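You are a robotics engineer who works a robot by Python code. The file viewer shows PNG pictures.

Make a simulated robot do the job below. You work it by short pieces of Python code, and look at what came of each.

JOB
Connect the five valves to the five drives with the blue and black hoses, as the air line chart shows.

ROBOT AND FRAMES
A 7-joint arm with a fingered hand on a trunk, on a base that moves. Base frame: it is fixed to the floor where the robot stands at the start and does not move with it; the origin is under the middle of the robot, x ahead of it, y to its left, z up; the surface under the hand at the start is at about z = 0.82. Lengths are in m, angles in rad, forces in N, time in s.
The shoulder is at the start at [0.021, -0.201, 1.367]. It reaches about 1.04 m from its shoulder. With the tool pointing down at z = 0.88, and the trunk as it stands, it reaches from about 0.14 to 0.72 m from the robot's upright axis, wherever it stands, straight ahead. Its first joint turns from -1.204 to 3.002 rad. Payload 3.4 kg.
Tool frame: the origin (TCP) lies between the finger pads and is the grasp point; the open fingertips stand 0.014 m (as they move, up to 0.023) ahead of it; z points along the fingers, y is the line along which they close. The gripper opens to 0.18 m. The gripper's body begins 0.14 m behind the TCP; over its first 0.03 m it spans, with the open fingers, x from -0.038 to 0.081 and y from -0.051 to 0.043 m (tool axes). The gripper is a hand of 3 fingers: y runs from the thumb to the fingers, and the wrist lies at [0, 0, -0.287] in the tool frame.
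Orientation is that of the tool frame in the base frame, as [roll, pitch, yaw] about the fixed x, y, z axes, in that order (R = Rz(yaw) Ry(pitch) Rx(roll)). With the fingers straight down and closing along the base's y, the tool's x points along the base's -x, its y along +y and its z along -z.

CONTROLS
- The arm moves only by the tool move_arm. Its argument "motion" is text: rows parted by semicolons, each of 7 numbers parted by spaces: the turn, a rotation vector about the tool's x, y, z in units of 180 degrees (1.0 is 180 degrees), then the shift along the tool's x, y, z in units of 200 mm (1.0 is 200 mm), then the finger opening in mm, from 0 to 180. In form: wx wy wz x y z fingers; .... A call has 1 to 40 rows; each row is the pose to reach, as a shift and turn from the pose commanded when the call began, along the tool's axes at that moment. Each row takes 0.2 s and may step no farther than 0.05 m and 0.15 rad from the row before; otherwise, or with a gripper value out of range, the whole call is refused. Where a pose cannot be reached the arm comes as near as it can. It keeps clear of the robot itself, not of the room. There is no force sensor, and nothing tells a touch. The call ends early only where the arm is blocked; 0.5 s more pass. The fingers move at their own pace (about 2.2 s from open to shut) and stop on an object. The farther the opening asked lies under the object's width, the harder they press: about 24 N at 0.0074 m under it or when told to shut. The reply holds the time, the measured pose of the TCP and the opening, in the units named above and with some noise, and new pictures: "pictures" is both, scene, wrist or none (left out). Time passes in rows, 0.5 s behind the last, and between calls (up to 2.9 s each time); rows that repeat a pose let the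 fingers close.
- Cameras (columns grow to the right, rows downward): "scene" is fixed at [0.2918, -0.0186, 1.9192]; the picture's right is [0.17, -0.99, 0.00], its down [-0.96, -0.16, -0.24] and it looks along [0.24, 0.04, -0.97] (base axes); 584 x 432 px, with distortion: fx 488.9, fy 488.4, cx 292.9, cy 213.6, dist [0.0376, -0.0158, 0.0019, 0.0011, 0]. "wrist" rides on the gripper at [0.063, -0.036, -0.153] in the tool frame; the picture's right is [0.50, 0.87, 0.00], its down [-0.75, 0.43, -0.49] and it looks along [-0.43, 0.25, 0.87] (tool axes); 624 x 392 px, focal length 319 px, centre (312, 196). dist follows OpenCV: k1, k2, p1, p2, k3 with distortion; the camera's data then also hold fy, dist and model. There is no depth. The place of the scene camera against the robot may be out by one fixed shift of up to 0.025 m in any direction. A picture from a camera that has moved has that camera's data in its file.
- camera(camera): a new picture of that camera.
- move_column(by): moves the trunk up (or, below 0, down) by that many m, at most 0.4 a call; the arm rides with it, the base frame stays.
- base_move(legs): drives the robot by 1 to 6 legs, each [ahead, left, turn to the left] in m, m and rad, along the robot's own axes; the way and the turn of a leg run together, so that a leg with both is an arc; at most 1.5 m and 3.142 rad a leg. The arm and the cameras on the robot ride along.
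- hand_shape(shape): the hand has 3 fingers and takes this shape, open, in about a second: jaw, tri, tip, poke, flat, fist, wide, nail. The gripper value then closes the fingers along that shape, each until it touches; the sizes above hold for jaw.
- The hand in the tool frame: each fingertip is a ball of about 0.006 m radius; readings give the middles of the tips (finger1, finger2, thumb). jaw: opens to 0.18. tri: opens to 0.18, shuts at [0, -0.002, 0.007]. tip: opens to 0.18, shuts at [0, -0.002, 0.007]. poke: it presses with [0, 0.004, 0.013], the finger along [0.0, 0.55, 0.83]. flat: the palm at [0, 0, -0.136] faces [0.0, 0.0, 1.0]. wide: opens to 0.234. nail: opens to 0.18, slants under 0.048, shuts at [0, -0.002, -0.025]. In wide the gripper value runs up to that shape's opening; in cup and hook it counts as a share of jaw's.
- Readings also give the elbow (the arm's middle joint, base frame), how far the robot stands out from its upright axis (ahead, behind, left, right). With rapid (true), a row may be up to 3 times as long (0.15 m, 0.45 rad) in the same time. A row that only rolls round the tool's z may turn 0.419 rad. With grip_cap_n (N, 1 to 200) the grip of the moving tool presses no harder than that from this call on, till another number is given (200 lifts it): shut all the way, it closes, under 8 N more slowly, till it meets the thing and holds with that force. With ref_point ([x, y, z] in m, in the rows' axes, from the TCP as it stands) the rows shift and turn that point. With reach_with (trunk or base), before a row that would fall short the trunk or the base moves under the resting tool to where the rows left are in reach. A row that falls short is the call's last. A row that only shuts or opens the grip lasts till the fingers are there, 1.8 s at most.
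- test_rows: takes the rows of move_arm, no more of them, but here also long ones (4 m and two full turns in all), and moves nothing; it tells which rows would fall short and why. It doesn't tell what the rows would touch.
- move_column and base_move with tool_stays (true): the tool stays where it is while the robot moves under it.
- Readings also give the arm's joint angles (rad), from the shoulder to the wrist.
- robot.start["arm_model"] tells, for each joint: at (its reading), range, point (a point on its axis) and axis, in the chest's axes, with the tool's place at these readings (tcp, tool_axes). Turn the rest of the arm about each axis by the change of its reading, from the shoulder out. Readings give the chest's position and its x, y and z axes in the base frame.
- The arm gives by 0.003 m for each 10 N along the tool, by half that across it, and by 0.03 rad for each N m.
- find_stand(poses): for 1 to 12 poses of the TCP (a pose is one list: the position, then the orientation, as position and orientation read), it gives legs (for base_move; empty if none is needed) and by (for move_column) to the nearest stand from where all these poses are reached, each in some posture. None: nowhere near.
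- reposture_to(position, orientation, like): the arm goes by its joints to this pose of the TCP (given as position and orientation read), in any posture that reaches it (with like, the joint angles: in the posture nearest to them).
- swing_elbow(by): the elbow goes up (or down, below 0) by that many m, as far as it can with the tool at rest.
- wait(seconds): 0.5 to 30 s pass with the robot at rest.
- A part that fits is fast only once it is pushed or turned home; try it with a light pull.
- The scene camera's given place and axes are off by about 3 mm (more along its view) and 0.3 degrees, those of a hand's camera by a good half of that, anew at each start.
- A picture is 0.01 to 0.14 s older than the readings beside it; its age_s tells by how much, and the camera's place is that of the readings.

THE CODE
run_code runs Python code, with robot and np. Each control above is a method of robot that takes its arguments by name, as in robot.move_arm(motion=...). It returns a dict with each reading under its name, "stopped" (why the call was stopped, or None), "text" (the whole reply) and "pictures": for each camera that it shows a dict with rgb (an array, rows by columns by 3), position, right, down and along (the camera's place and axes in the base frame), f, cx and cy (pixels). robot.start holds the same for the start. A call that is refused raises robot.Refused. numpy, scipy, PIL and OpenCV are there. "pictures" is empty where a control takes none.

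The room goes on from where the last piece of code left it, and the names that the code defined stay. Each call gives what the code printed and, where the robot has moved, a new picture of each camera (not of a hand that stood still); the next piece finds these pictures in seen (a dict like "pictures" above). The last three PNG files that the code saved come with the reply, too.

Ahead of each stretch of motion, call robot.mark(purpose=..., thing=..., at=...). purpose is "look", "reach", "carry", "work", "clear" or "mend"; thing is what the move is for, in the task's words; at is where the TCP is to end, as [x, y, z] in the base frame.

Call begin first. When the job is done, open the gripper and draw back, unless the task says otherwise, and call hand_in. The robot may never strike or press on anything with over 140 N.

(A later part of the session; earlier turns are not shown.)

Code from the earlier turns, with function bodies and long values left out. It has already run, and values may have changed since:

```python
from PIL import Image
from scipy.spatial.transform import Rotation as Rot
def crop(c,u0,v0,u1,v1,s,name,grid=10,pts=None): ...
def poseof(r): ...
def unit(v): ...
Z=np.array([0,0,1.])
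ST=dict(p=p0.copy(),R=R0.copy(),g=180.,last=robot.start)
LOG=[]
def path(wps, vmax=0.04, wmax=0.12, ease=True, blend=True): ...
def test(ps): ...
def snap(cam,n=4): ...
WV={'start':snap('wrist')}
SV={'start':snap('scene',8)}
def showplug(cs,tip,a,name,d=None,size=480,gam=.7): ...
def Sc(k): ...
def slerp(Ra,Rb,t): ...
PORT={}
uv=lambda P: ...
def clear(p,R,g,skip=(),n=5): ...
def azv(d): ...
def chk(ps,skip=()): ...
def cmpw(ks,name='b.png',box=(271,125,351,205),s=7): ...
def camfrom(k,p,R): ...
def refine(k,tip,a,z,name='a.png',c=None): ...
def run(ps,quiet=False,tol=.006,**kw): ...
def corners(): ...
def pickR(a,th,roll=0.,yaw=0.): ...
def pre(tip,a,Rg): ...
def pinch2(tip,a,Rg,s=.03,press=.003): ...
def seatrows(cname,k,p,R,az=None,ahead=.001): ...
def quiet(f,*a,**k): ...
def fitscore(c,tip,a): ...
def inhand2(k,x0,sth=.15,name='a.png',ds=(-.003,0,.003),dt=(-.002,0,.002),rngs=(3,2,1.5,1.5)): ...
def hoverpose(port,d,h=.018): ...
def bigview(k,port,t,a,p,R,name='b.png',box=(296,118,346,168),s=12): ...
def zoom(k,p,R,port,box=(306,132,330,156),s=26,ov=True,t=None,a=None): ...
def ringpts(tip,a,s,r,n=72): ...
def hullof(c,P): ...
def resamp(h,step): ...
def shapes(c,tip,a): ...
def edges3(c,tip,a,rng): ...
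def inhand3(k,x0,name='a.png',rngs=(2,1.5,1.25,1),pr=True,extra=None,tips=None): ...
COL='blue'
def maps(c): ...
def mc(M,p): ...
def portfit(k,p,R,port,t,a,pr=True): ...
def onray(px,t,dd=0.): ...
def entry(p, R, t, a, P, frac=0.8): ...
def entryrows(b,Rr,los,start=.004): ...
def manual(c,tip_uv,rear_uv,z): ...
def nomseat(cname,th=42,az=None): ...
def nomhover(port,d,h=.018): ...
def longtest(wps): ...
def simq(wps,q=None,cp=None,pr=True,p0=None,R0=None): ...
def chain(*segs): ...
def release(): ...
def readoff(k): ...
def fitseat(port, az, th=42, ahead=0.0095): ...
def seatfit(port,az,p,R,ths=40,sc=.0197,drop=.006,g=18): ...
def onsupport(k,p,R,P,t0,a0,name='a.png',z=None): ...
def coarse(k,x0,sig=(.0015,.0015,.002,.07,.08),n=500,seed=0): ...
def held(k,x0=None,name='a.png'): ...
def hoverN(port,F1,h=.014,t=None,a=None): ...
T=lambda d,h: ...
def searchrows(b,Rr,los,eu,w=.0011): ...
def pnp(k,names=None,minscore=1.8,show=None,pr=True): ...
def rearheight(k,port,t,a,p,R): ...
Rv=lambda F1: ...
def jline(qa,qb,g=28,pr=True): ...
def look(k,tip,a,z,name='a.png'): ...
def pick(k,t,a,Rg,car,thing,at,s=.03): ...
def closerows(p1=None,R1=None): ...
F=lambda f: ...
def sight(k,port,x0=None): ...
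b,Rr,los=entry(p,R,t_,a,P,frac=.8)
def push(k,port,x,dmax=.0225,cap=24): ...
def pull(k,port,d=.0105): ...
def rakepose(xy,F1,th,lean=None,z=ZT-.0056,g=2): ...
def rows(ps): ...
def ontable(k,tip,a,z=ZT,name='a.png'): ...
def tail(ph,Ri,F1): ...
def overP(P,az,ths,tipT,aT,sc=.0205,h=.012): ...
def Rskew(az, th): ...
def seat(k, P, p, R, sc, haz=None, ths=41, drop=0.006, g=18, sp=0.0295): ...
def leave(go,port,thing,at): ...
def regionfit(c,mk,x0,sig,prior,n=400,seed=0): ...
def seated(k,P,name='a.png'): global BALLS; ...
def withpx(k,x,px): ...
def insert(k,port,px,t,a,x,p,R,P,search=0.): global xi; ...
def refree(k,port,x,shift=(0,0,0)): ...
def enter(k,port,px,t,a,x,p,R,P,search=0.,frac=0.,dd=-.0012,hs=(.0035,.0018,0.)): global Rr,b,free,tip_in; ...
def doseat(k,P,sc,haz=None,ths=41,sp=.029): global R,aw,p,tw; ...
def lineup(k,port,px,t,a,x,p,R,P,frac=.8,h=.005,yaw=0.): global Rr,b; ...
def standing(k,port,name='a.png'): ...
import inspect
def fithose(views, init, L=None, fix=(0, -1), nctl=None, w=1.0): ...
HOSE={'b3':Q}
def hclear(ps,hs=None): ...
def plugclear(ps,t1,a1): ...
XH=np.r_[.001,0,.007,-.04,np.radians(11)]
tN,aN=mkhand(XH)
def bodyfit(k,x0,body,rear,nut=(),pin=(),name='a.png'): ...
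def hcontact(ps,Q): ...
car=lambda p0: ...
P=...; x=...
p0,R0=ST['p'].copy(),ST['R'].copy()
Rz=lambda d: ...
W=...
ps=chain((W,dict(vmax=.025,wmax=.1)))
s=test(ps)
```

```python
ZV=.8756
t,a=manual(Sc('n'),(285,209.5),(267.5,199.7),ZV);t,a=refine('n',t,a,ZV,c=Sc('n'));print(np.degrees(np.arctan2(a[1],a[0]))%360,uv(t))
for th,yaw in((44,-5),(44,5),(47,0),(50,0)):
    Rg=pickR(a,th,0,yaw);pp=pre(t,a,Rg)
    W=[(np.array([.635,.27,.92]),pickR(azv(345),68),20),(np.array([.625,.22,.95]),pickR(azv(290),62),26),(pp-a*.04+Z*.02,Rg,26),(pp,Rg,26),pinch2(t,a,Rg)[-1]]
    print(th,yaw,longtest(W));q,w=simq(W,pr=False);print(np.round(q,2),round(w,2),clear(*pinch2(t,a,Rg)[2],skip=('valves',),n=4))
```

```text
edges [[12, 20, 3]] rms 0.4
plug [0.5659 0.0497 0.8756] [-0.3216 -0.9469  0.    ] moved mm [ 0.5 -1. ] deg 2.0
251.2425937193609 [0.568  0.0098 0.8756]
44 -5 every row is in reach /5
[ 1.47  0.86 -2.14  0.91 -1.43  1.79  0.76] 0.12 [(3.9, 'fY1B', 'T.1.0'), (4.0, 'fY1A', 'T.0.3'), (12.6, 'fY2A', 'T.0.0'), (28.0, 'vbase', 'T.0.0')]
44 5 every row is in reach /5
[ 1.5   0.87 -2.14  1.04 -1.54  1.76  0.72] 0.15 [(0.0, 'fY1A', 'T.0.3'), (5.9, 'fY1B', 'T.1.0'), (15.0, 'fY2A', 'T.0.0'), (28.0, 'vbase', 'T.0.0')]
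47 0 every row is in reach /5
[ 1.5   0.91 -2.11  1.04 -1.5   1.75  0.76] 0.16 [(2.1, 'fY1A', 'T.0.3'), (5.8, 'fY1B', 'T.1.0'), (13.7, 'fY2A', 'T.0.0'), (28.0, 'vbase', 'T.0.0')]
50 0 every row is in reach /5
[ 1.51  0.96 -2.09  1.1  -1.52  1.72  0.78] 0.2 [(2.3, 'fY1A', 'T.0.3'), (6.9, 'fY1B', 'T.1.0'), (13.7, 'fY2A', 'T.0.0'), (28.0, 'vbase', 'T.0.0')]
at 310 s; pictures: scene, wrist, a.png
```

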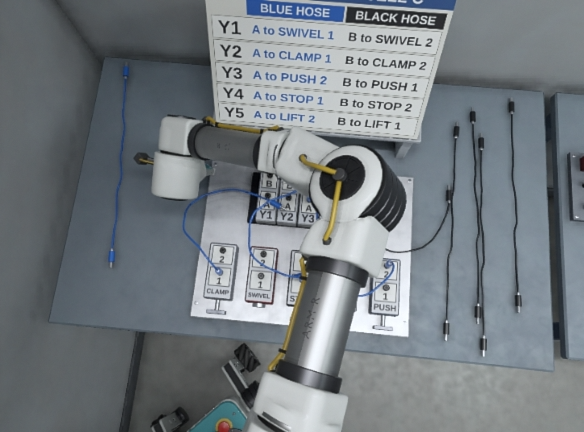

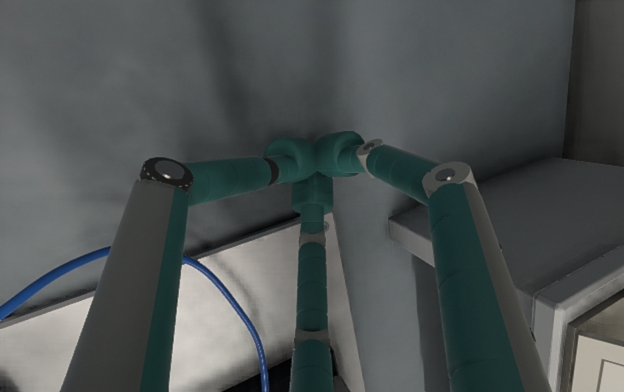

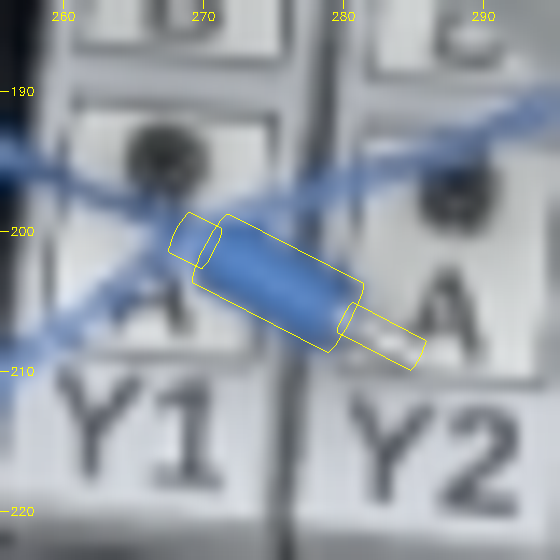

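```python
tB,aB=t,a;Rg=pickR(a,45,0,-6);pp=pre(t,a,Rg)
W=[(np.array([.63,.275,.92]),pickR(azv(350),68),18),(np.array([.615,.22,.955]),pickR(azv(290),62),26),(pp-a*.04+Z*.02,Rg,26),(pp,Rg,26)]
go=chain((W,dict(vmax=.035,wmax=.14)));s=test(go);print(s[:60],len(go),chk(go));hcontact(go[-7:],HOSE['b3'])
if s.startswith('every') and chk(go)[0]>5:
    robot.mark(purpose='mend',thing='pick up the slipped blue plug from the valve tops',at=pp.tolist());run(go)
    WV['b2g']=snap('wrist');p,R,_=pnp('b2g',minscore=1.5);t,a=refine('b2g',tB,aB,ZV,c=camfrom('b2g',p,R));off=p-ST['p']
```

```text
every row is in reach
fingertips at the last pose, as now be 21 (9.3, 'fY1A', 'T.0.0', 20)
0 [0.606 0.184 0.943] 86 F1.1.0 [-0.71 -0.7   0.09]
1 [0.602 0.168 0.938] 72 F1.1.0 [-0.73 -0.67  0.16]
2 [0.598 0.152 0.933] 60 F1.1.0 [-0.75 -0.61  0.25]
3 [0.594 0.136 0.928] 49 F1.1.0 [-0.76 -0.52  0.38]
4 [0.588 0.116 0.919] 38 F1.1.3 [-0.79 -0.51  0.35]
5 [0.582 0.096 0.909] 27 F1.1.7 [-0.8  -0.47  0.36]
6 [0.578 0.086 0.904] 22 F1.1.8 [-0.82 -0.45  0.37]
t 314.4 pos [0.5788 0.0862 0.9038] err mm [0.7 0.2 0.1] rot [ 0.8  5.1 -3.5] w 0.0248 q [ 1.48  0.89 -2.08  0.95 -1.46  1.83  0.8 ] 
tips [[16.1, 9.1, 8.0], [-16.8, 9.9, 7.5], [0.2, -19.2, 6.9]] chest z 1.3232
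rings ['Y1A', 'Y2A', 'Y2B', 'CLAMP2', 'SWIVEL2'] res 0.4 vs cmd [-0.9 -0.6 -0.2] [ 1.1  5.4 -2.2]
edges [[20, 52, 27]] rms 0.4
plug [0.5647 0.0492 0.8756] [-0.3209 -0.9471  0.    ] moved mm [-1.3 -0.5] deg 0.0
at 314 s; pictures: scene, wrist, a.png
```

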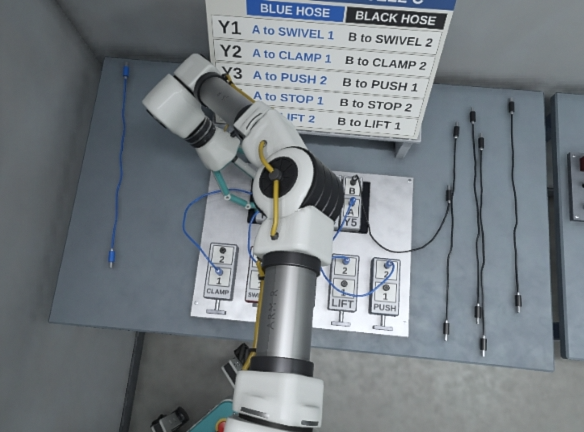

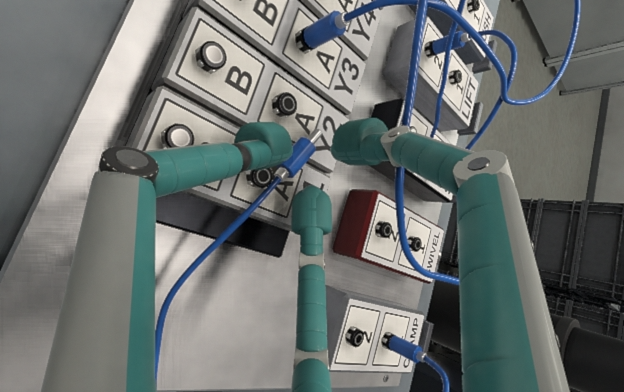

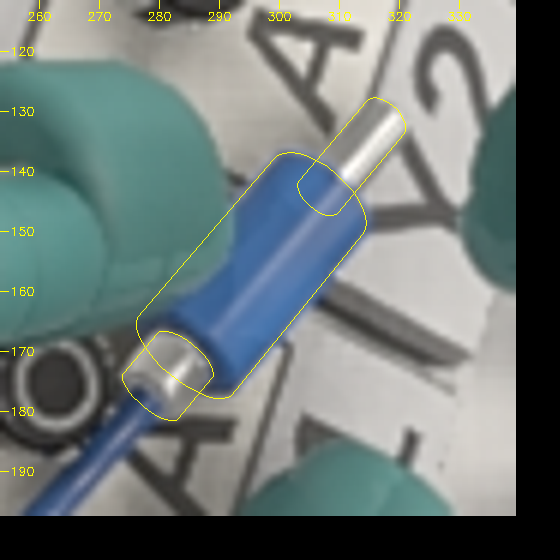

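```python
t=t-off*[1,1,.5];Rg=pickR(a,45,0,-6);pS,RS=fitseat('Y2A',246,41);print(clear(pS-Z*.007,RS,21))
car=lambda p0:[(pS*[1,1,0]*.4+p0*[1,1,0]*.6+Z*(pS[2]+.014),slerp(Rg,RS,.4),11),(pS+Z*.012,RS,11)]
print(longtest([(pS-Z*.008,RS,21)]))
out=pick('b2g',t,a,Rg,car,'far plug of the fourth blue hose',pS,s=.030)
if out: tipT,aT,xh,p,R=out;print(np.round(xh,4),np.degrees(xh[3:]))
```

```text
[(-0.2, 'fY1A', 'F2.0.7'), (0.2, 'valves', 'T.0.0'), (1.0, 'fY2B', 'T.0.7'), (4.0, 'fY2A', 'F2.0.0'), (7.0, 'chart', 'body')]
every row is in reach /1
11 every row is in reach (13.7, 'fY2A', 'F2.0.0', 1)
t 316.0 pos [0.5768 0.0768 0.8856] err mm [ 1.6 -1.4  2.6] rot [-4.2  0.5 -5.7] w 0.0174 q [ 1.45  0.89 -2.08  0.94 -1.47  1.8   0.79] 
tips [[7.9, 4.5, 5.1], [-10.0, 7.9, 5.6], [-0.6, -12.3, 6.2]] chest z 1.3242
score 31.2 edges [[0, 27, 29]] rms 0.62
centre [-4.8 -1.9  8.9] tip [11.9  8.3 27.6] a [0.6188 0.3771 0.6891] theta 46.4 ball dist [12.6, 11.5, 11.1] s [19.4, 28.8, 30.2] pinch above axis 1.8
t 317.5 pos [0.598  0.0562 0.9044] err mm [ 1.  -0.9 -1.6] rot [-1.   4.2  0.3] w 0.0163 q [ 1.46  0.87 -2.1   0.85 -1.5   1.87  0.69] 
tips [[7.1, 4.5, 4.5], [-9.5, 6.7, 5.3], [-0.6, -12.3, 6.2]] chest z 1.3229
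score 50.3 edges [[0, 45, 31]] rms 0.49
centre [-4.3 -2.3  6.5] tip [13.2  5.1 25.8] a [0.6448 0.2776 0.7121] theta 44.4 ball dist [10.9, 10.4, 10.6] s [19.2, 28.7, 27.6] pinch above axis -0.1
rings ['Y1A', 'Y1B', 'Y2B', 'Y3B', 'SWIVEL2'] res 0.3 vs cmd [-0.9 -1.3 -1.3] [-1.3  4.9  1.1]
[-0.0043 -0.0023  0.0065 -0.0823  0.7749] [-4.7147 44.3962]
at 318 s; pictures: scene, wrist, b.png
```

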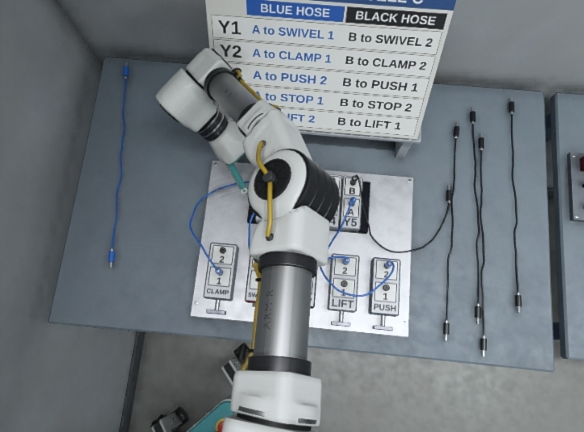

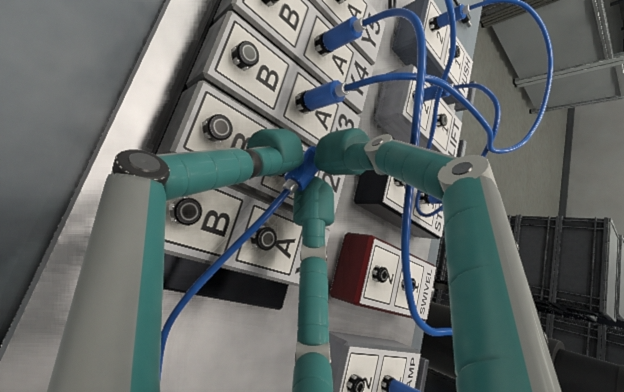

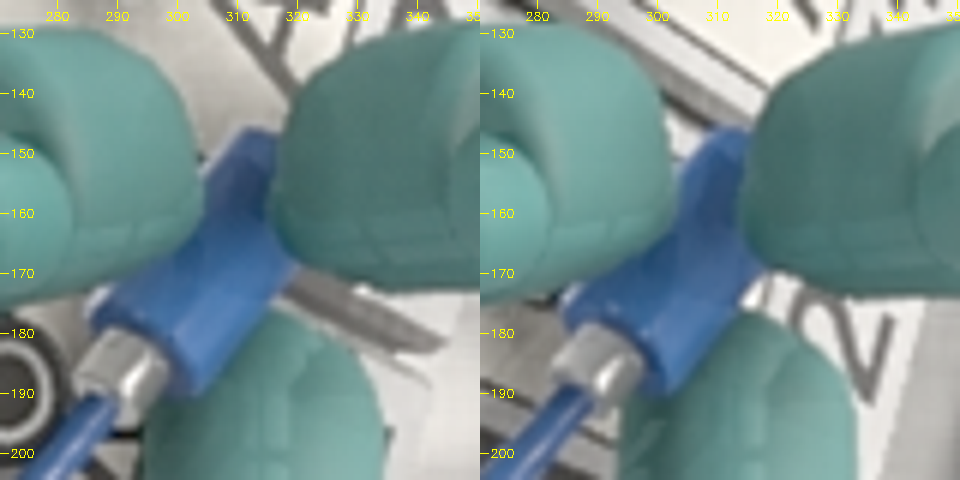

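```python
ok=doseat('b2g',PORT['Y2A'],.019,haz=251,sp=.0285)
```

```text
hand az 251 plug [-0.25 -0.97  0.06] pinch s 28.2 back -0.7
every row is in reach [(-2.1, 'valves', 'F2.0.0'), (3.1, 'fY2A', 'F2.0.0'), (3.3, 'fY1A', 'F2.0.7')]
t 319.2 pos [0.5962 0.0593 0.888 ] err mm [-0.   1.5  1.9] rot [-5.2  2.2 -3.3] w 0.0204 q [ 1.45  0.85 -2.11  0.88 -1.54  1.83  0.68] 
tips [[11.9, 6.6, 6.3], [-12.5, 7.4, 7.2], [-0.1, -13.8, 6.9]] chest z 1.3233
rings ['Y1A', 'Y1B', 'Y2B', 'SWIVEL2'] res 0.2 vs cmd [-0.5  0.1  1.8] [-3.7  3.1 -3.8]
score 38.6 az -103.6 hand az -109.2 pitch -4.4 support s,left [21.7  1.3] balls s,left,up [[19.8, 0.5, 10.4], [32.6, -11.0, -6.9], [30.4, 13.5, -6.4]]
at 319 s; pictures: scene, wrist, a.png
```

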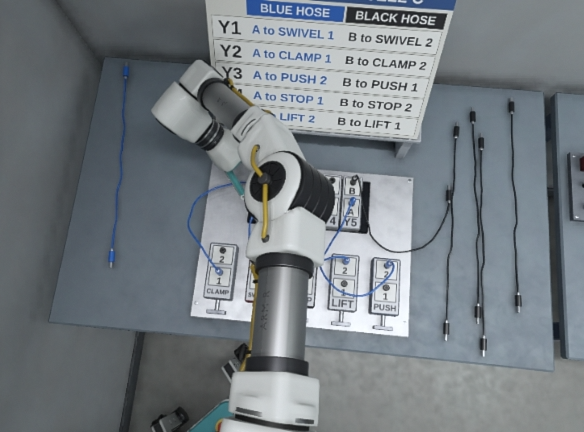

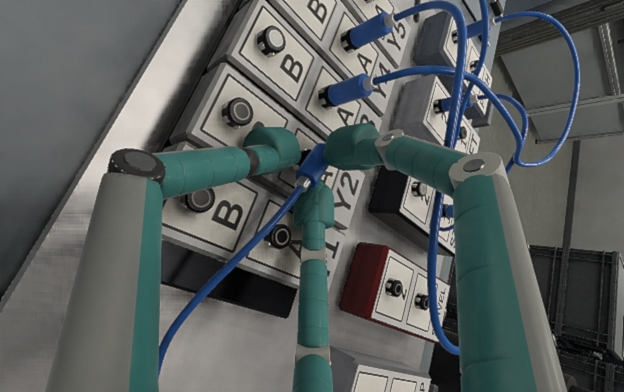

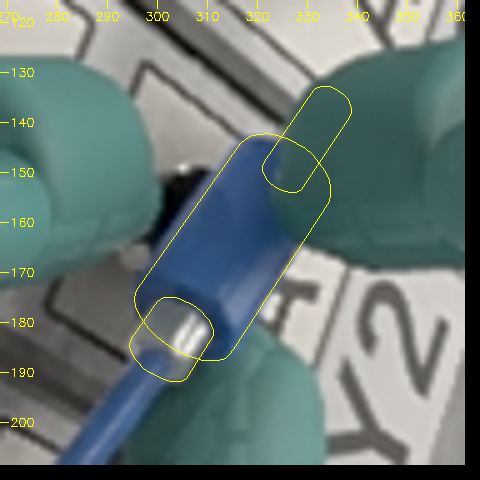

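```python
def upright(port,F1,W,off=(-.001,-.0012,0),cr=None,thing=None):
    global t,a,x,p,R,P
    cr=closerows() if cr is None else cr
    ps=chain(cr,(W,dict(vmax=.035,wmax=.12)));s=test(ps);c_=chk(ps[len(cr):]);print(len(ps),s[:22],c_,[float(np.round((q+R_@tN)[2],3)) for q,R_,g in ps[len(cr):]])
    if not s.startswith('every') or c_[0]<2: print(s[:300]);return
    robot.mark(purpose='carry',thing=thing or '%s plug to %s'%(COL,port),at=ps[-1][0].tolist())
    r=run(cr,grip_cap_n=12);WV['c']=snap('wrist',3)
    if not .0105<r['width']<.0175: print('CHECK GRIP');cmpw(['c'],'a.png');return
    run(ps[len(cr):]);t,a,x,p,R,P=sight('h',port);cmpw(['c','h'],s=6)
p0,R0=ST['p'].copy(),ST['R'].copy()
ph,Ri=hoverN('Y2A',238,.013);ph=ph-[-.001,-.0012,0]
W=[(p0+[0,0,.035],slerp(R0,Ri,.35),0),(ph+[0,.001,.008],slerp(R0,Ri,.9),0),(ph,Ri,0)];simq(W+[(ph-Z*.035,Ri,0)]);print(clear(ph-Z*.03,Ri,23))
upright('Y2A',238,W)
```

```text
[ 1.61  1.18 -2.02  1.26 -1.55  1.64  0.82] err 0.0 elbow [ 0.47 -0.09  1.32]
[ 1.63  1.66 -1.9   1.65 -1.55  1.22  0.85] err 0.0 elbow [ 0.39 -0.26  1.31]
[ 1.61  1.73 -1.92  1.68 -1.53  1.08  0.82] err 0.0 elbow [ 0.37 -0.28  1.31]
[ 1.56  1.69 -1.97  1.65 -1.51  0.97  0.81] err 0.0 elbow [ 0.38 -0.27  1.31]
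[(3.4, 'fY2A', 'F1.0.0'), (9.3, 'valves', 'F1.0.0'), (12.6, 'plugY3A', 'F1.0.7'), (18.9, 'fY2B', 'T.0.2'), (19.2, 'fY1A', 'F2.0.0')]
15 every row is in reach
 (11.1, 'fY2A', 'T.0.0', 0) [0.883, 0.887, 0.891, 0.894, 0.895, 0.895, 0.896, 0.898, 0.898, 0.894, 0.891]
t 321.0 pos [0.5967 0.0576 0.8975] err mm [ 0.5 -0.2 -1.6] rot [-0.   2.6 -4. ] w 0.0184 q [ 1.47  0.87 -2.11  0.91 -1.54  1.84  0.69] 
tips [[10.1, 5.9, 5.8], [-8.0, 4.6, 5.1], [-0.2, -10.4, 6.0]] chest z 1.322
CHECK GRIP
at 321 s; pictures: scene, wrist, a.png
```

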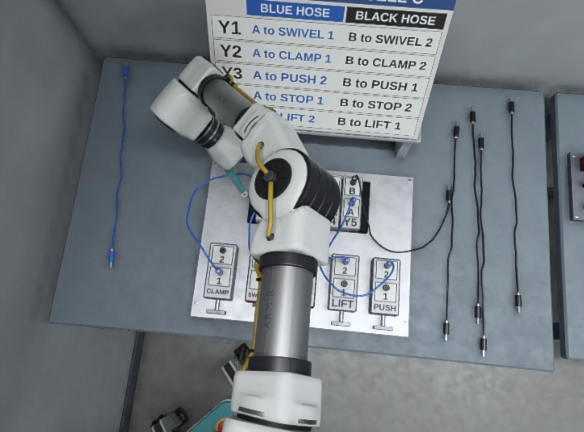

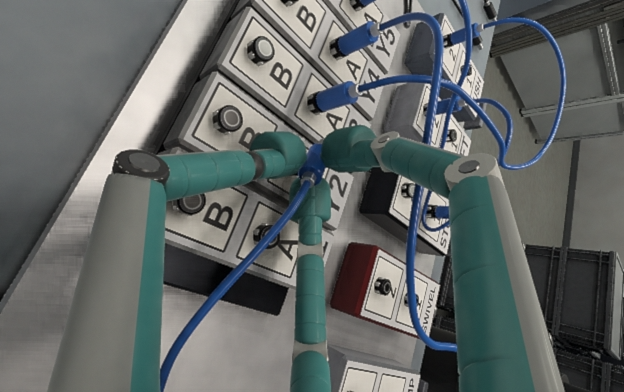

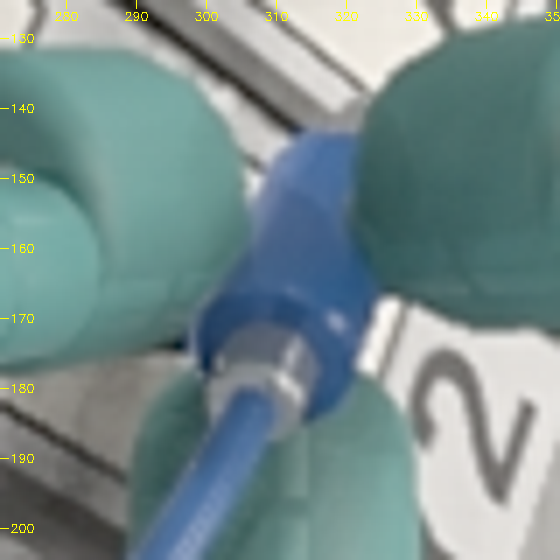

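```python
exec(inspect.getsource(upright).replace('.0175','.021')) if False else None
def upright(port,W,cr=None,thing=None):
    global t,a,x,p,R,P
    cr=closerows() if cr is None else cr
    ps=chain(cr,(W,dict(vmax=.035,wmax=.12)));s=test(ps);c_=chk(ps[len(cr):]);print(len(ps),s[:22],c_,[float(np.round((q+R_@tN)[2],3)) for q,R_,g in ps[len(cr):]])
    if not s.startswith('every') or c_[0]<2: print(s[:300]);return
    robot.mark(purpose='carry',thing=thing or '%s plug to %s'%(COL,port),at=ps[-1][0].tolist())
    if cr:
        r=run(cr,grip_cap_n=12);WV['c']=snap('wrist',3);xc,sc=coarse('c',XH+[0,0,0,0,.08]);print('closed',np.round(xc,4),round(sc,1),r['width'])
        if not .0095<r['width']<.021 or sc<15: print('CHECK GRIP');cmpw(['c'],'a.png');return
    run(ps[len(cr):]);t,a,x,p,R,P=sight('h',port);cmpw(['c','h'],s=6)
print(coarse('c',XH+[0,0,0,0,.08]))
upright('Y2A',W,cr=[])
```

```text
(array([ 0.0015,  0.0007,  0.006 , -0.0428,  0.2936]), np.float64(43.08522192635981))
Traceback (most recent call last):
  File "code199", line 13, in <module>
    upright('Y2A',W,cr=[])
    ~~~~~~~^^^^^^^^^^^^^^^
  File "code199", line 5, in upright
    ps=chain(cr,(W,dict(vmax=.035,wmax=.12)));s=test(ps);c_=chk(ps[len(cr):]);print(len(ps),s[:22],c_,[float(np.round((q+R_@tN)[2],3)) for q,R_,g in ps[len(cr):]])
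  File "code91", line 7, in chain
    out+=ps;ST['p'],ST['R'],ST['g']=ps[-1]
                                    ~~^^^^
IndexError: list index out of range
at 321 s; pictures: none, as the robot has not moved
```

```python
def chain(*segs):
    sv=dict(ST);out=[]
    try:
        for s in segs:
            ps=path(s[0],**s[1]) if isinstance(s,tuple) else s
            if ps: out+=ps;ST['p'],ST['R'],ST['g']=ps[-1]
    finally: ST.update(sv)
    return out
print(ST['p'],ST['g'])
upright('Y2A',W,cr=[])
```

```text
[0.5962 0.0578 0.8991] 0
11 every row is in reach
 (11.1, 'fY2A', 'T.0.0', 0) [0.883, 0.887, 0.891, 0.894, 0.895, 0.895, 0.896, 0.898, 0.898, 0.894, 0.891]
t 324.1 pos [0.5935 0.0491 0.9238] err mm [ 0.   0.4 -1.7] rot [ 0.9  2.2 -2.7] w 0.0125 q [ 1.63  1.74 -1.92  1.71 -1.54  1.09  0.85] 
tips [[10.0, 7.2, 7.3], [-8.0, 3.9, 6.3], [0.3, -7.9, 7.0]] chest z 1.3233
h n [14, 32, 29, 14] res [0.06, 0.05, 0.03, 0.05] rms 0.65 tip [ 7.6  3.2 33. ] a [0.217 0.078 0.973] th 13.1 ball [9.9, 9.9, 9.0] s [24.2, 29.3, 27.8]
score 38.4 tip px [321.8 141.3]
rings ['Y2A', 'Y2B', 'Y3B'] res 0.1 vs cmd [-0.6 -1.  -1.1] [ 1.6  2.8 -2.8]
ring points 27 port shift mm [-0.05  0.05]
tip-port [-1.3 -1.3 12. ] axis [-0.021 -0.031 -0.999] port px [321.3 133.3]
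at 324 s; pictures: scene, wrist, a.png, b.png
```

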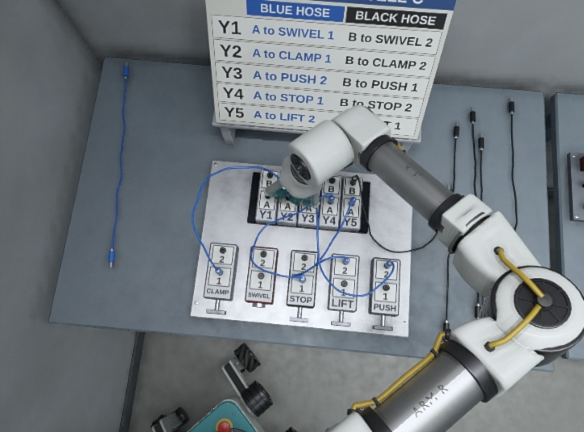

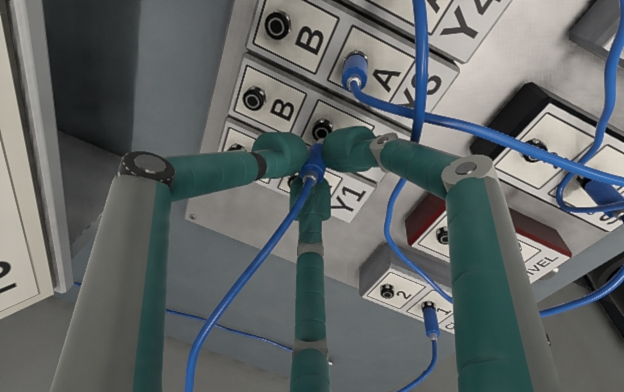

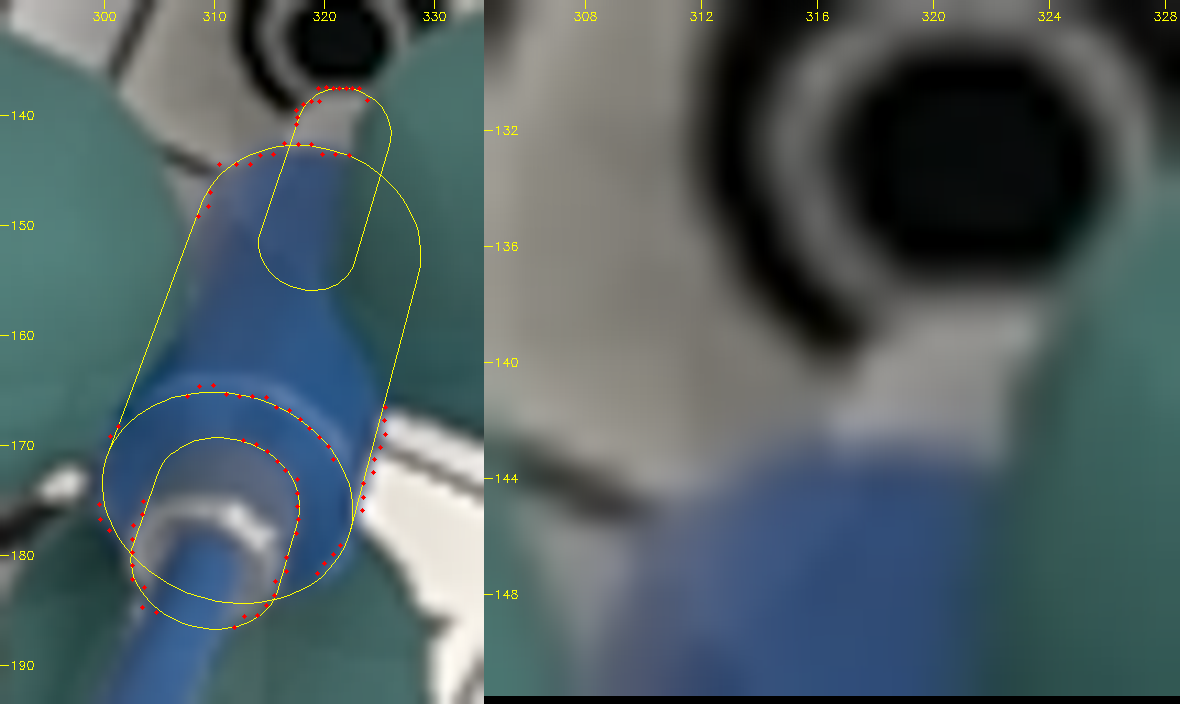

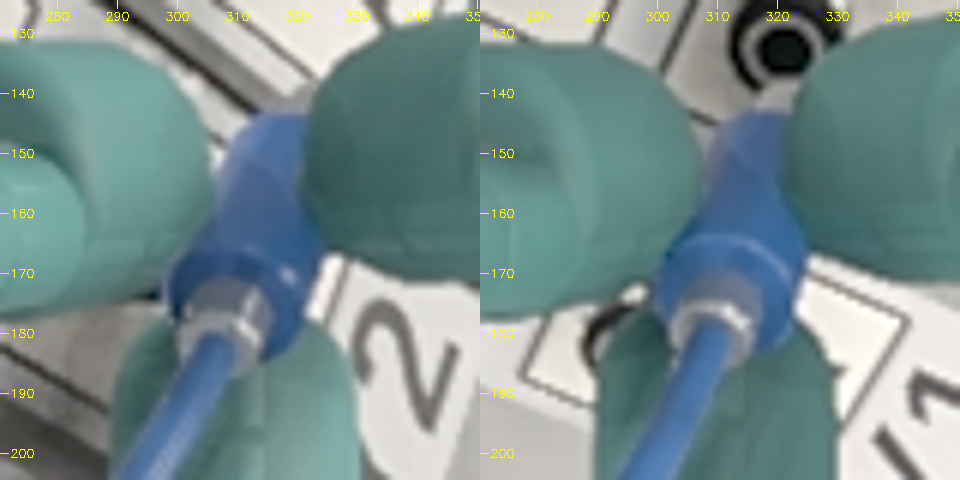

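```python
t,a,x,p,R,P=lineup('h2','Y2A',np.array([321.9,141.8]),t,a,x,p,R,P)
Image.fromarray(zoom('h2',p,R,'Y2A',box=(305,126,333,154),s=25,t=t,a=a)).save('b.png')
```

```text
t 325.3 pos [0.5952 0.0458 0.918 ] err mm [ 0.3 -1.   0.6] rot [ 0.8  2.9 -2.7] w 0.0125 q [ 1.62  1.75 -1.94  1.71 -1.54  1.03  0.83] 
tips [[10.0, 7.2, 7.3], [-8.0, 3.9, 6.3], [0.3, -7.9, 7.0]] chest z 1.3233
h2 n [12, 33, 22, 13] res [0.04, 0.09, 0.07, -0.03] rms 0.67 tip [ 8.5  3.4 33.4] a [0.245 0.082 0.966] th 14.7 ball [9.8, 9.8, 9.1] s [24.5, 30.2, 28.4]
score 35.8 tip px [322.8 140.1]
rings ['Y2B', 'Y3B', 'STOP2'] res 0.1 vs cmd [-0.6 -1.4 -0.9] [ 0.5  2.4 -2.4]
ring points 0
tip-port [ 0.6 -3.6  3.4] axis [-0.009 -0.036 -0.999] port px [321.7 142.3]
at 325 s; pictures: scene, wrist, a.png, b.png
```

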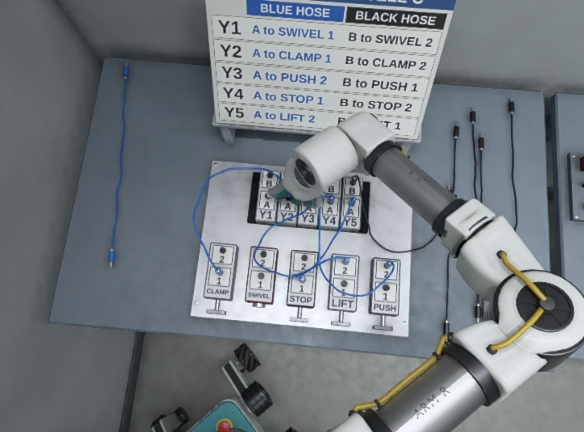

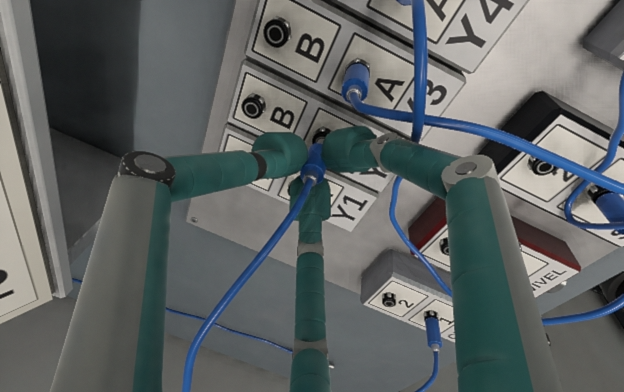

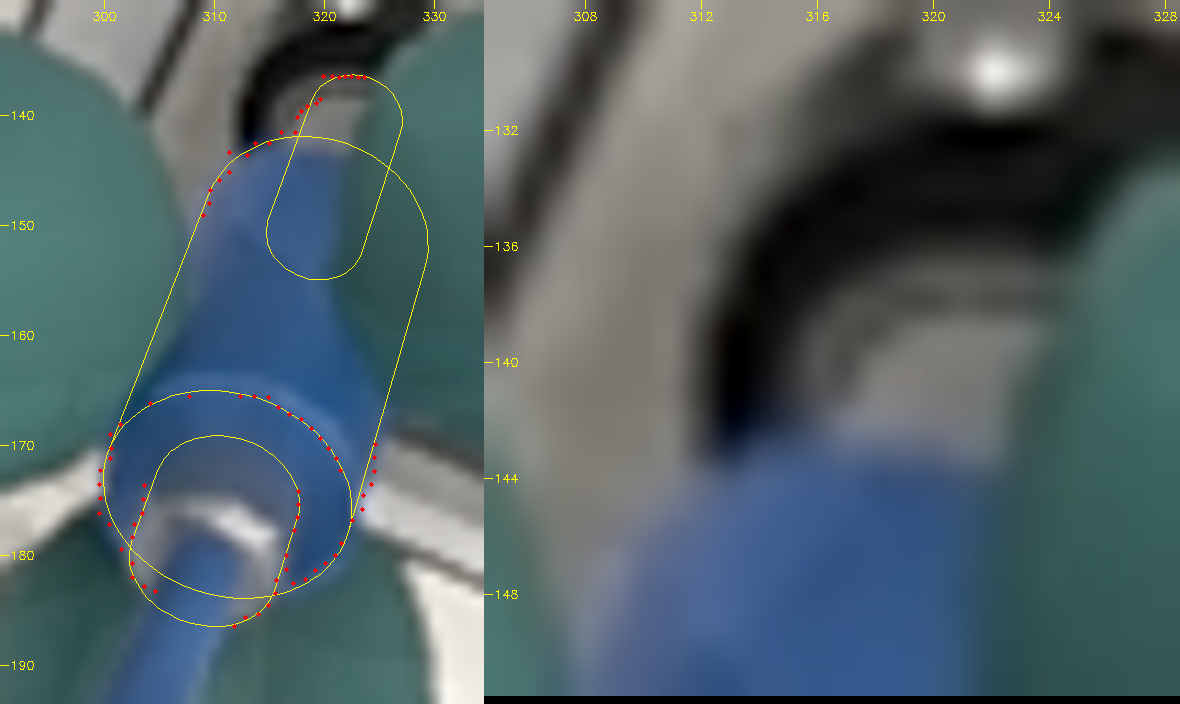

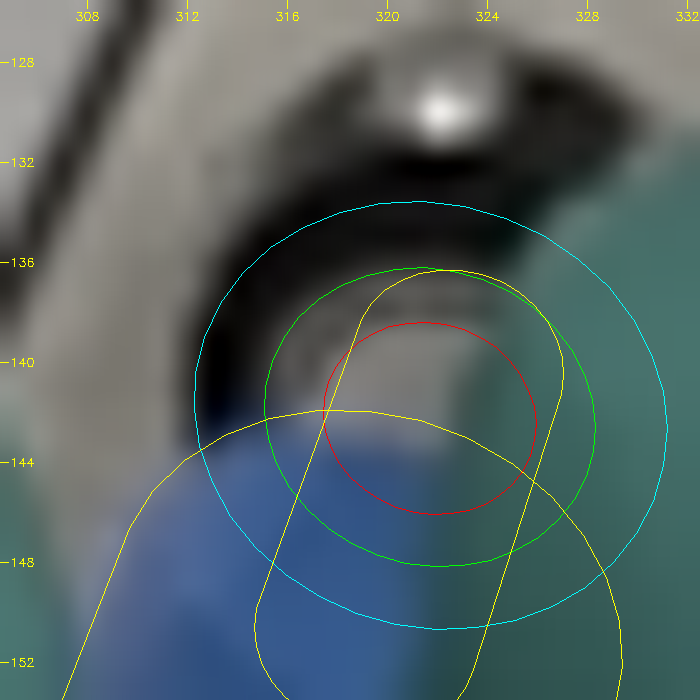

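```python
px=np.array([321.7,142.3]);t,a,x=withpx('h2',x,px);print(np.round((p+R@t-P)*1e3,1))
ok=insert('y2','Y2A',px,t,a,x,p,R,P)
```

```text
h2 n [13, 32, 17, 17] res [0.16, 0.1, 0.33, 0.16] rms 0.67 tip [ 6.8  3.5 33.6] a [0.178 0.091 0.98 ] th 11.5 ball [9.8, 10.2, 9.1] s [24.9, 29.4, 28.3]
[ 0.4 -1.9  3.5]
t 327.1 pos [0.5958 0.05   0.9075] err mm [1.5 0.7 0.2] rot [ 0.8  2.9 -2.7] w 0.0122 q [ 1.6   1.74 -1.95  1.7  -1.54  1.01  0.84] 
tips [[10.5, 7.0, 6.4], [-8.6, 2.3, 6.3], [0.3, -7.9, 7.0]] chest z 1.3231
iy2 n [4, 30, 26, 17] res [0.15, 0.03, 0.05, 0.06] rms 0.71 tip [ 9.4  3.8 32.7] a [0.277 0.107 0.955] th 17.1 ball [10.2, 10.1, 8.9] s [24.4, 30.3, 28.3]
score 37.1 tip px [324.2 139.6]
give mm [0.9 0.7 1.5] plug moved in hand [ 2.5  0.3 -1. ] tip-port [ 0.4 -1.4 -4.6]
iy2 rear disc px [310.1 174.8] depth of pin mm 3.7 miss 1.8
t 328.6 pos [0.5977 0.0399 0.8906] err mm [ 3.4 -9.4  0.3] rot [-3.4 -4.8 -6.4] w 0.0068 q [ 1.58  1.73 -1.97  1.69 -1.55  0.96  0.83] 
tips [[-21.0, 7.0, -3.7], [-5.9, -12.7, 3.1], [-0.5, -0.6, 0.4]] chest z 1.3229
jy2 n [11, 5, 0, 0] res [-0.03, 0.13] rms 1.03 tip [  4.  -10.1  40.6] a [ 0.351 -0.188  0.917] th 12.9 ball [10.5, 10.6, 10.4] s [52.6, 37.4, 40.3]
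score -332.2 tip px [300.3 131.7]
give mm [ 4.4 -8.4  1.3] tip-port [ 18.9  -4.4 -27.4]
jy2 rear disc px [298.  176.3] depth of pin mm 28.8 miss 9.5
pull: give mm [ 3.9 -4.7 -2.6]
at 331 s; pictures: scene, wrist, a.png, b.png
```

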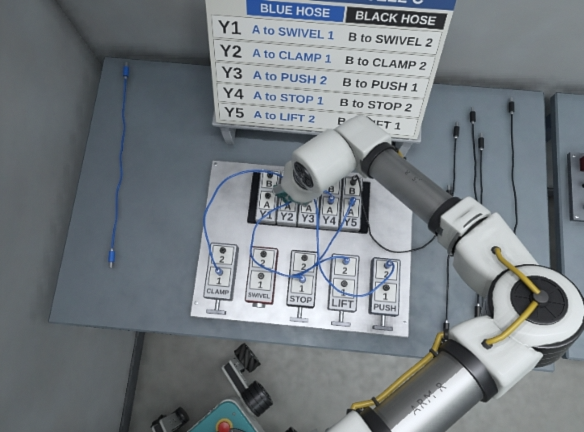

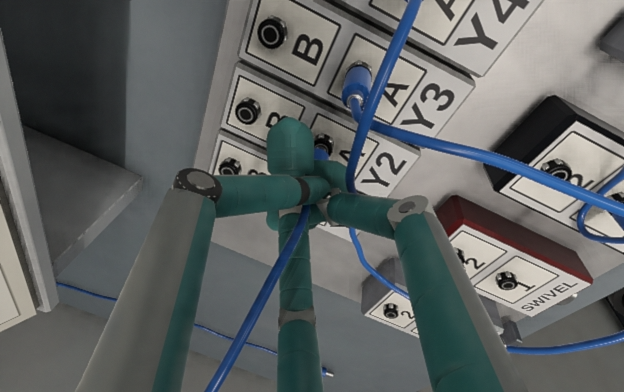

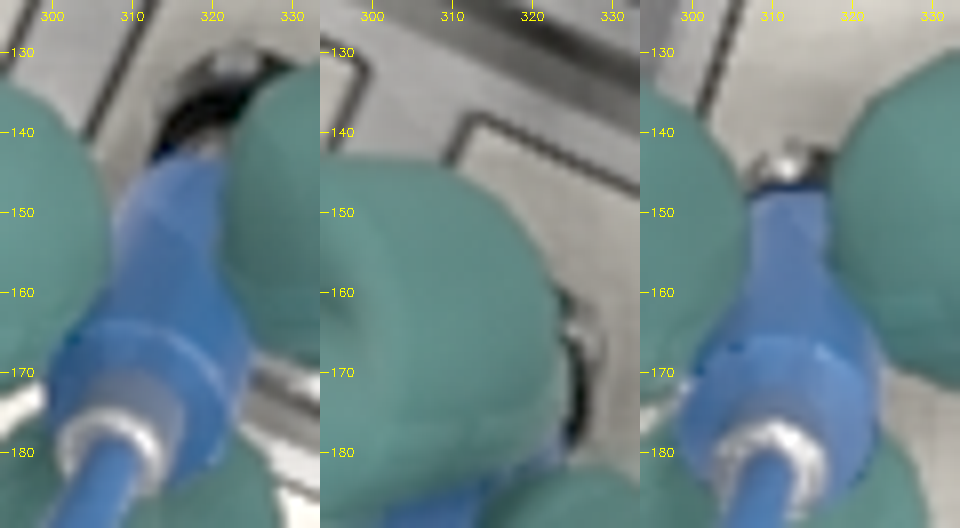

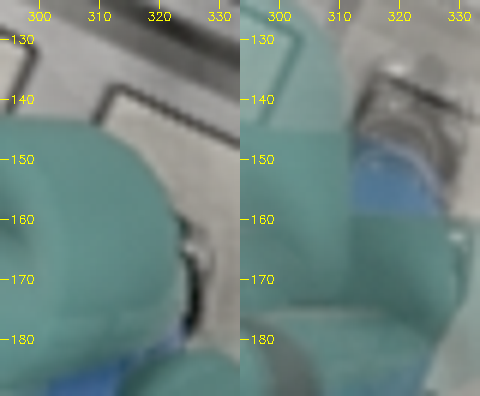

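```python
WV['m']=snap('wrist',4);crop(np.clip((WV['m']['f32']/255)**.7*285,0,255).astype(np.uint8),230,80,410,280,5,'a.png',grid=20)
print(ST['last']['fingertips'],ST['last']['width'],ST['p'],b,poseof(ST['last'])[0])
for r_ in LOG[-14:]: print(r_['clock'],np.round(np.array(r_['fingertips'])*1e3,1).tolist(),r_['width'])
```

```text
[[-0.0297, -0.0002, -0.0095], [0.0022, -0.0186, 0.0003], [0.0, 0.004, 0.0021]] 0.0001 [0.5943 0.0493 0.9023] [0.5943 0.0493 0.9128] [0.6001 0.0398 0.8967]
300.5 [[7.7, 2.5, 4.1], [-10.1, 6.2, 6.0], [0.1, -11.6, 7.8]] 0.0135
302.0 [[15.6, 9.6, 8.1], [-13.6, 7.9, 6.7], [-0.7, -15.1, 6.9]] 0.0191
306.4 [[4.0, 3.2, 9.4], [-4.2, 3.7, 9.2], [0.0, -3.1, 8.5]] 0.0001
309.7 [[4.6, 3.5, 7.6], [-2.6, 1.8, 8.3], [0.3, -2.2, 5.5]] 0.0001
314.4 [[16.1, 9.1, 8.0], [-16.8, 9.9, 7.5], [0.2, -19.2, 6.9]] 0.0248
316.0 [[7.9, 4.5, 5.1], [-10.0, 7.9, 5.6], [-0.6, -12.3, 6.2]] 0.0174
317.5 [[7.1, 4.5, 4.5], [-9.5, 6.7, 5.3], [-0.6, -12.3, 6.2]] 0.0163
319.2 [[11.9, 6.6, 6.3], [-12.5, 7.4, 7.2], [-0.1, -13.8, 6.9]] 0.0204
321.0 [[10.1, 5.9, 5.8], [-8.0, 4.6, 5.1], [-0.2, -10.4, 6.0]] 0.0184
324.1 [[10.0, 7.2, 7.3], [-8.0, 3.9, 6.3], [0.3, -7.9, 7.0]] 0.0125
325.3 [[10.0, 7.2, 7.3], [-8.0, 3.9, 6.3], [0.3, -7.9, 7.0]] 0.0125
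327.1 [[10.5, 7.0, 6.4], [-8.6, 2.3, 6.3], [0.3, -7.9, 7.0]] 0.0122
328.6 [[-21.0, 7.0, -3.7], [-5.9, -12.7, 3.1], [-0.5, -0.6, 0.4]] 0.0068
330.2 [[-29.7, -0.2, -9.5], [2.2, -18.6, 0.3], [0.0, 4.0, 2.1]] 0.0001
at 331 s; pictures: a.png
```

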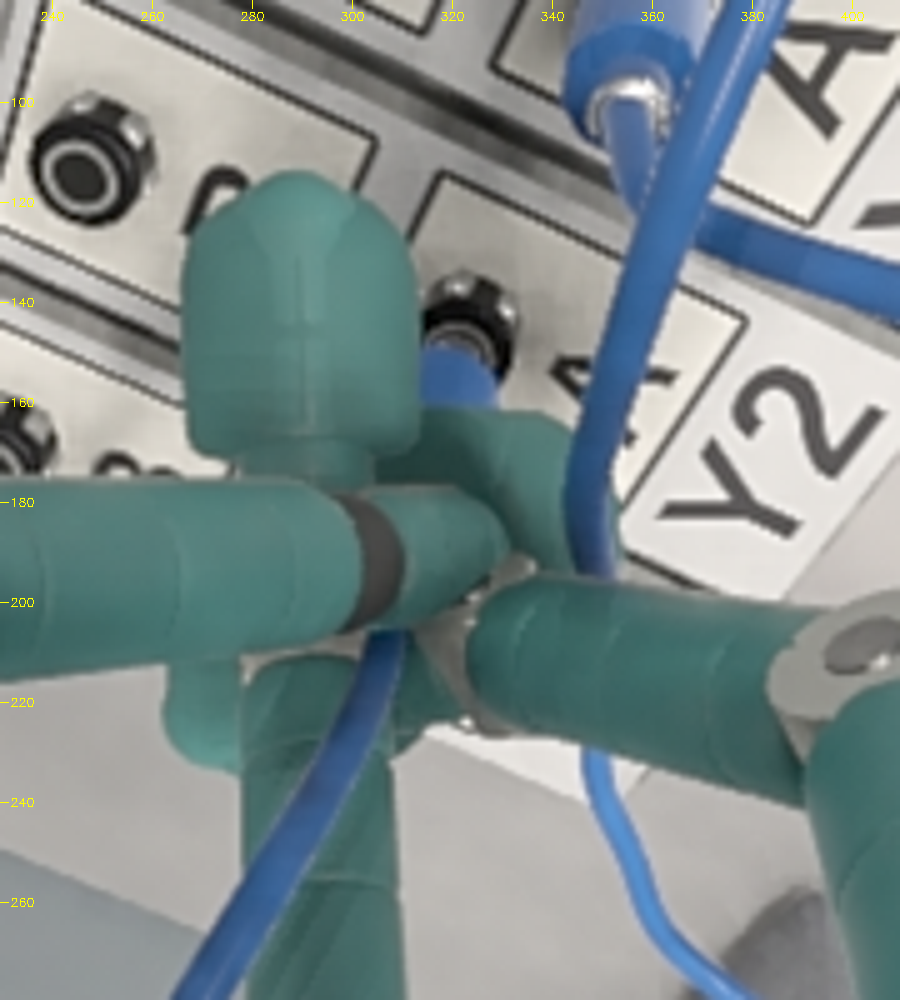

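```python
robot.mark(purpose='mend',thing='grip the blue plug in Y2A anew',at=ST['p'].tolist())
r=run([(ST['p'].copy(),Rr,12),(ST['p'].copy(),Rr,23),(ST['p'].copy(),Rr,23)],tol=.02,grip_cap_n=12)
WV['m']=snap('wrist',4);d=standing('m','Y2A')
```

```text
t 333.4 pos [0.583  0.0456 0.9043] err mm [-11.3  -3.7   2. ] rot [-1.   8.8  0.5] w 0.019 q [ 1.58  1.74 -1.95  1.71 -1.53  0.99  0.82] 
tips [[15.3, 8.8, 8.2], [-15.5, 8.3, 6.8], [0.3, -2.4, 1.8]] chest z 1.3229
rings ['Y1A', 'Y2B', 'Y3B', 'SWIVEL2', 'STOP2'] res 0.4 vs cmd [-13.1  -4.6   2.7] [-0.5  9.7  1.4]
m Y2A depth mm 6.9 tilt [ 0.003 -0.004] score 4.7
at 334 s; pictures: scene, wrist, a.png
```

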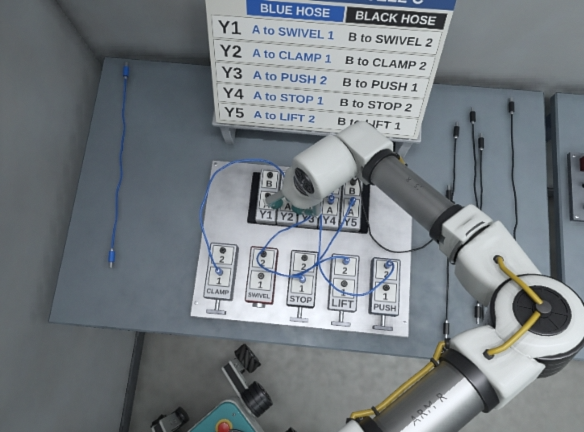

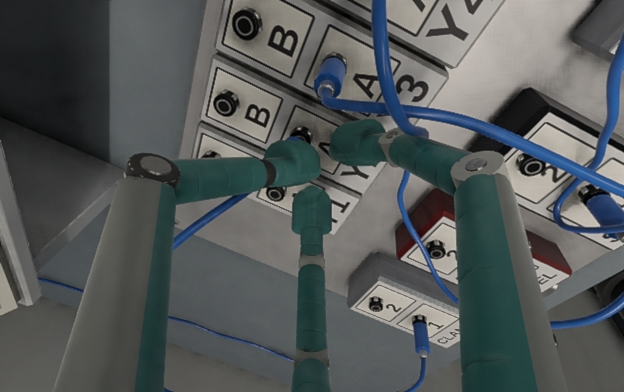

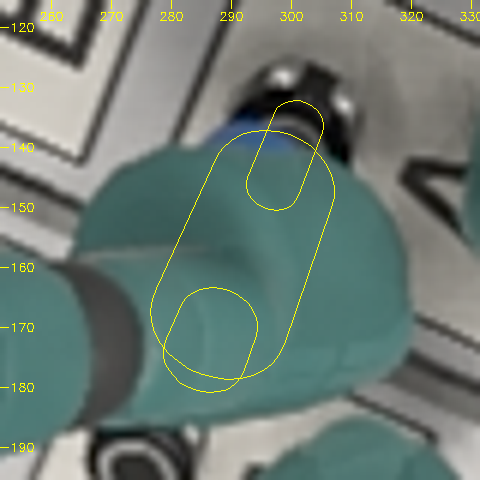

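```python
q=ST['p'].copy();d=np.array([-.0165,-.0055,0])
ps=[(q+d,Rr,5),(q+d+Z*.004,Rr,5),(q+d+Z*.016,Rr,8),(q+d*.4+Z*.026,Rr,23),(q+Z*.026,Rr,23)]
r=run(ps,tol=.02)
WV['m']=snap('wrist',4);d=standing('m','Y2A')
```

```text
t 335.1 pos [0.5948 0.0491 0.9276] err mm [ 0.5 -0.2 -0.7] rot [ 1.8  0.9 -3.2] w 0.023 q [ 1.58  1.75 -1.88  1.72 -1.54  1.06  0.84] 
tips [[14.9, 8.7, 7.0], [-15.5, 9.1, 6.8], [0.3, -18.8, 8.1]] chest z 1.3225
rings ['Y1A', 'Y2B', 'Y3B', 'SWIVEL2', 'STOP2'] res 0.3 vs cmd [-0.3 -1.2 -0. ] [ 1.2  1.6 -2.3]
m Y2A depth mm 12.6 tilt [-0.011 -0.001] score 10.3
at 335 s; pictures: scene, wrist, a.png
```

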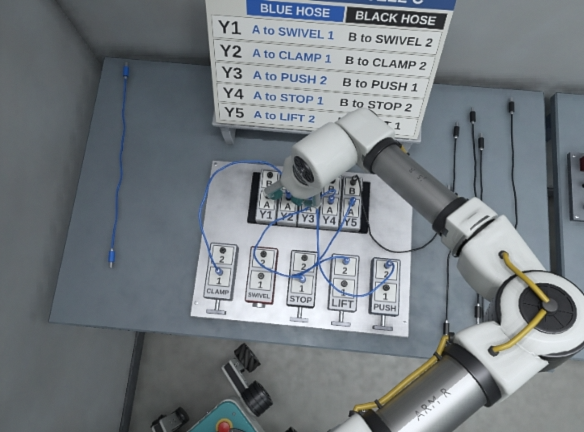

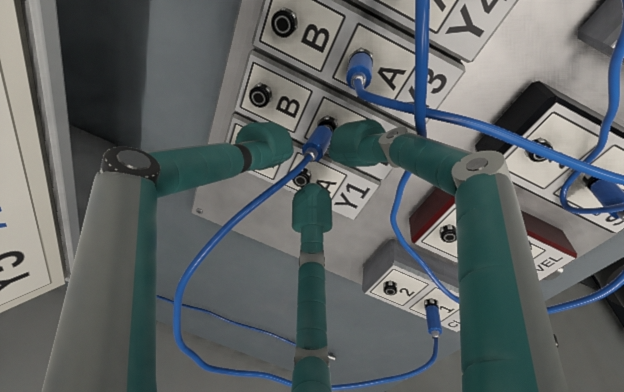

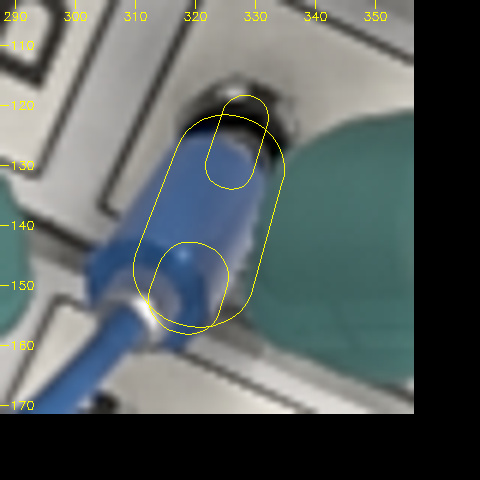

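```python
def standing2(k,port,name='a.png',d0=.008):
    p,R,_=pnp(k,minscore=1.5);c=camfrom(k,p,R);P=PORT[port]
    def mk(x): a=unit([x[1],x[2],-1]);return P+a*x[0]+[x[3],x[4],0],a
    x,s=max((regionfit(c,mk,np.array([d0,0,0,0,0.]),(.003,.1,.1,.0004,.0004),lambda x:np.r_[x[1:3]/.15,x[3:]/.0004],seed=i) for i in range(3)),key=lambda e:e[1])
    print(k,port,'depth mm',round(x[0]*1e3,1),'tilt',np.round(x[1:3],3),'shift',np.round(x[3:]*1e3,1),'score',round(s,1))
    if name: showplug([c],*mk(x),name,size=480)
    return mk(x)+(p,R)
tw,aw,p,R=standing2('m','Y2A')
```

```text
rings ['Y1A', 'Y2B', 'Y3B', 'SWIVEL2', 'STOP2'] res 0.3 vs cmd [-0.3 -1.2 -0. ] [ 1.2  1.6 -2.3]
m Y2A depth mm 7.1 tilt [-0.112 -0.063] shift [ 0.5 -0.1] score 47.4
at 335 s; pictures: a.png
```

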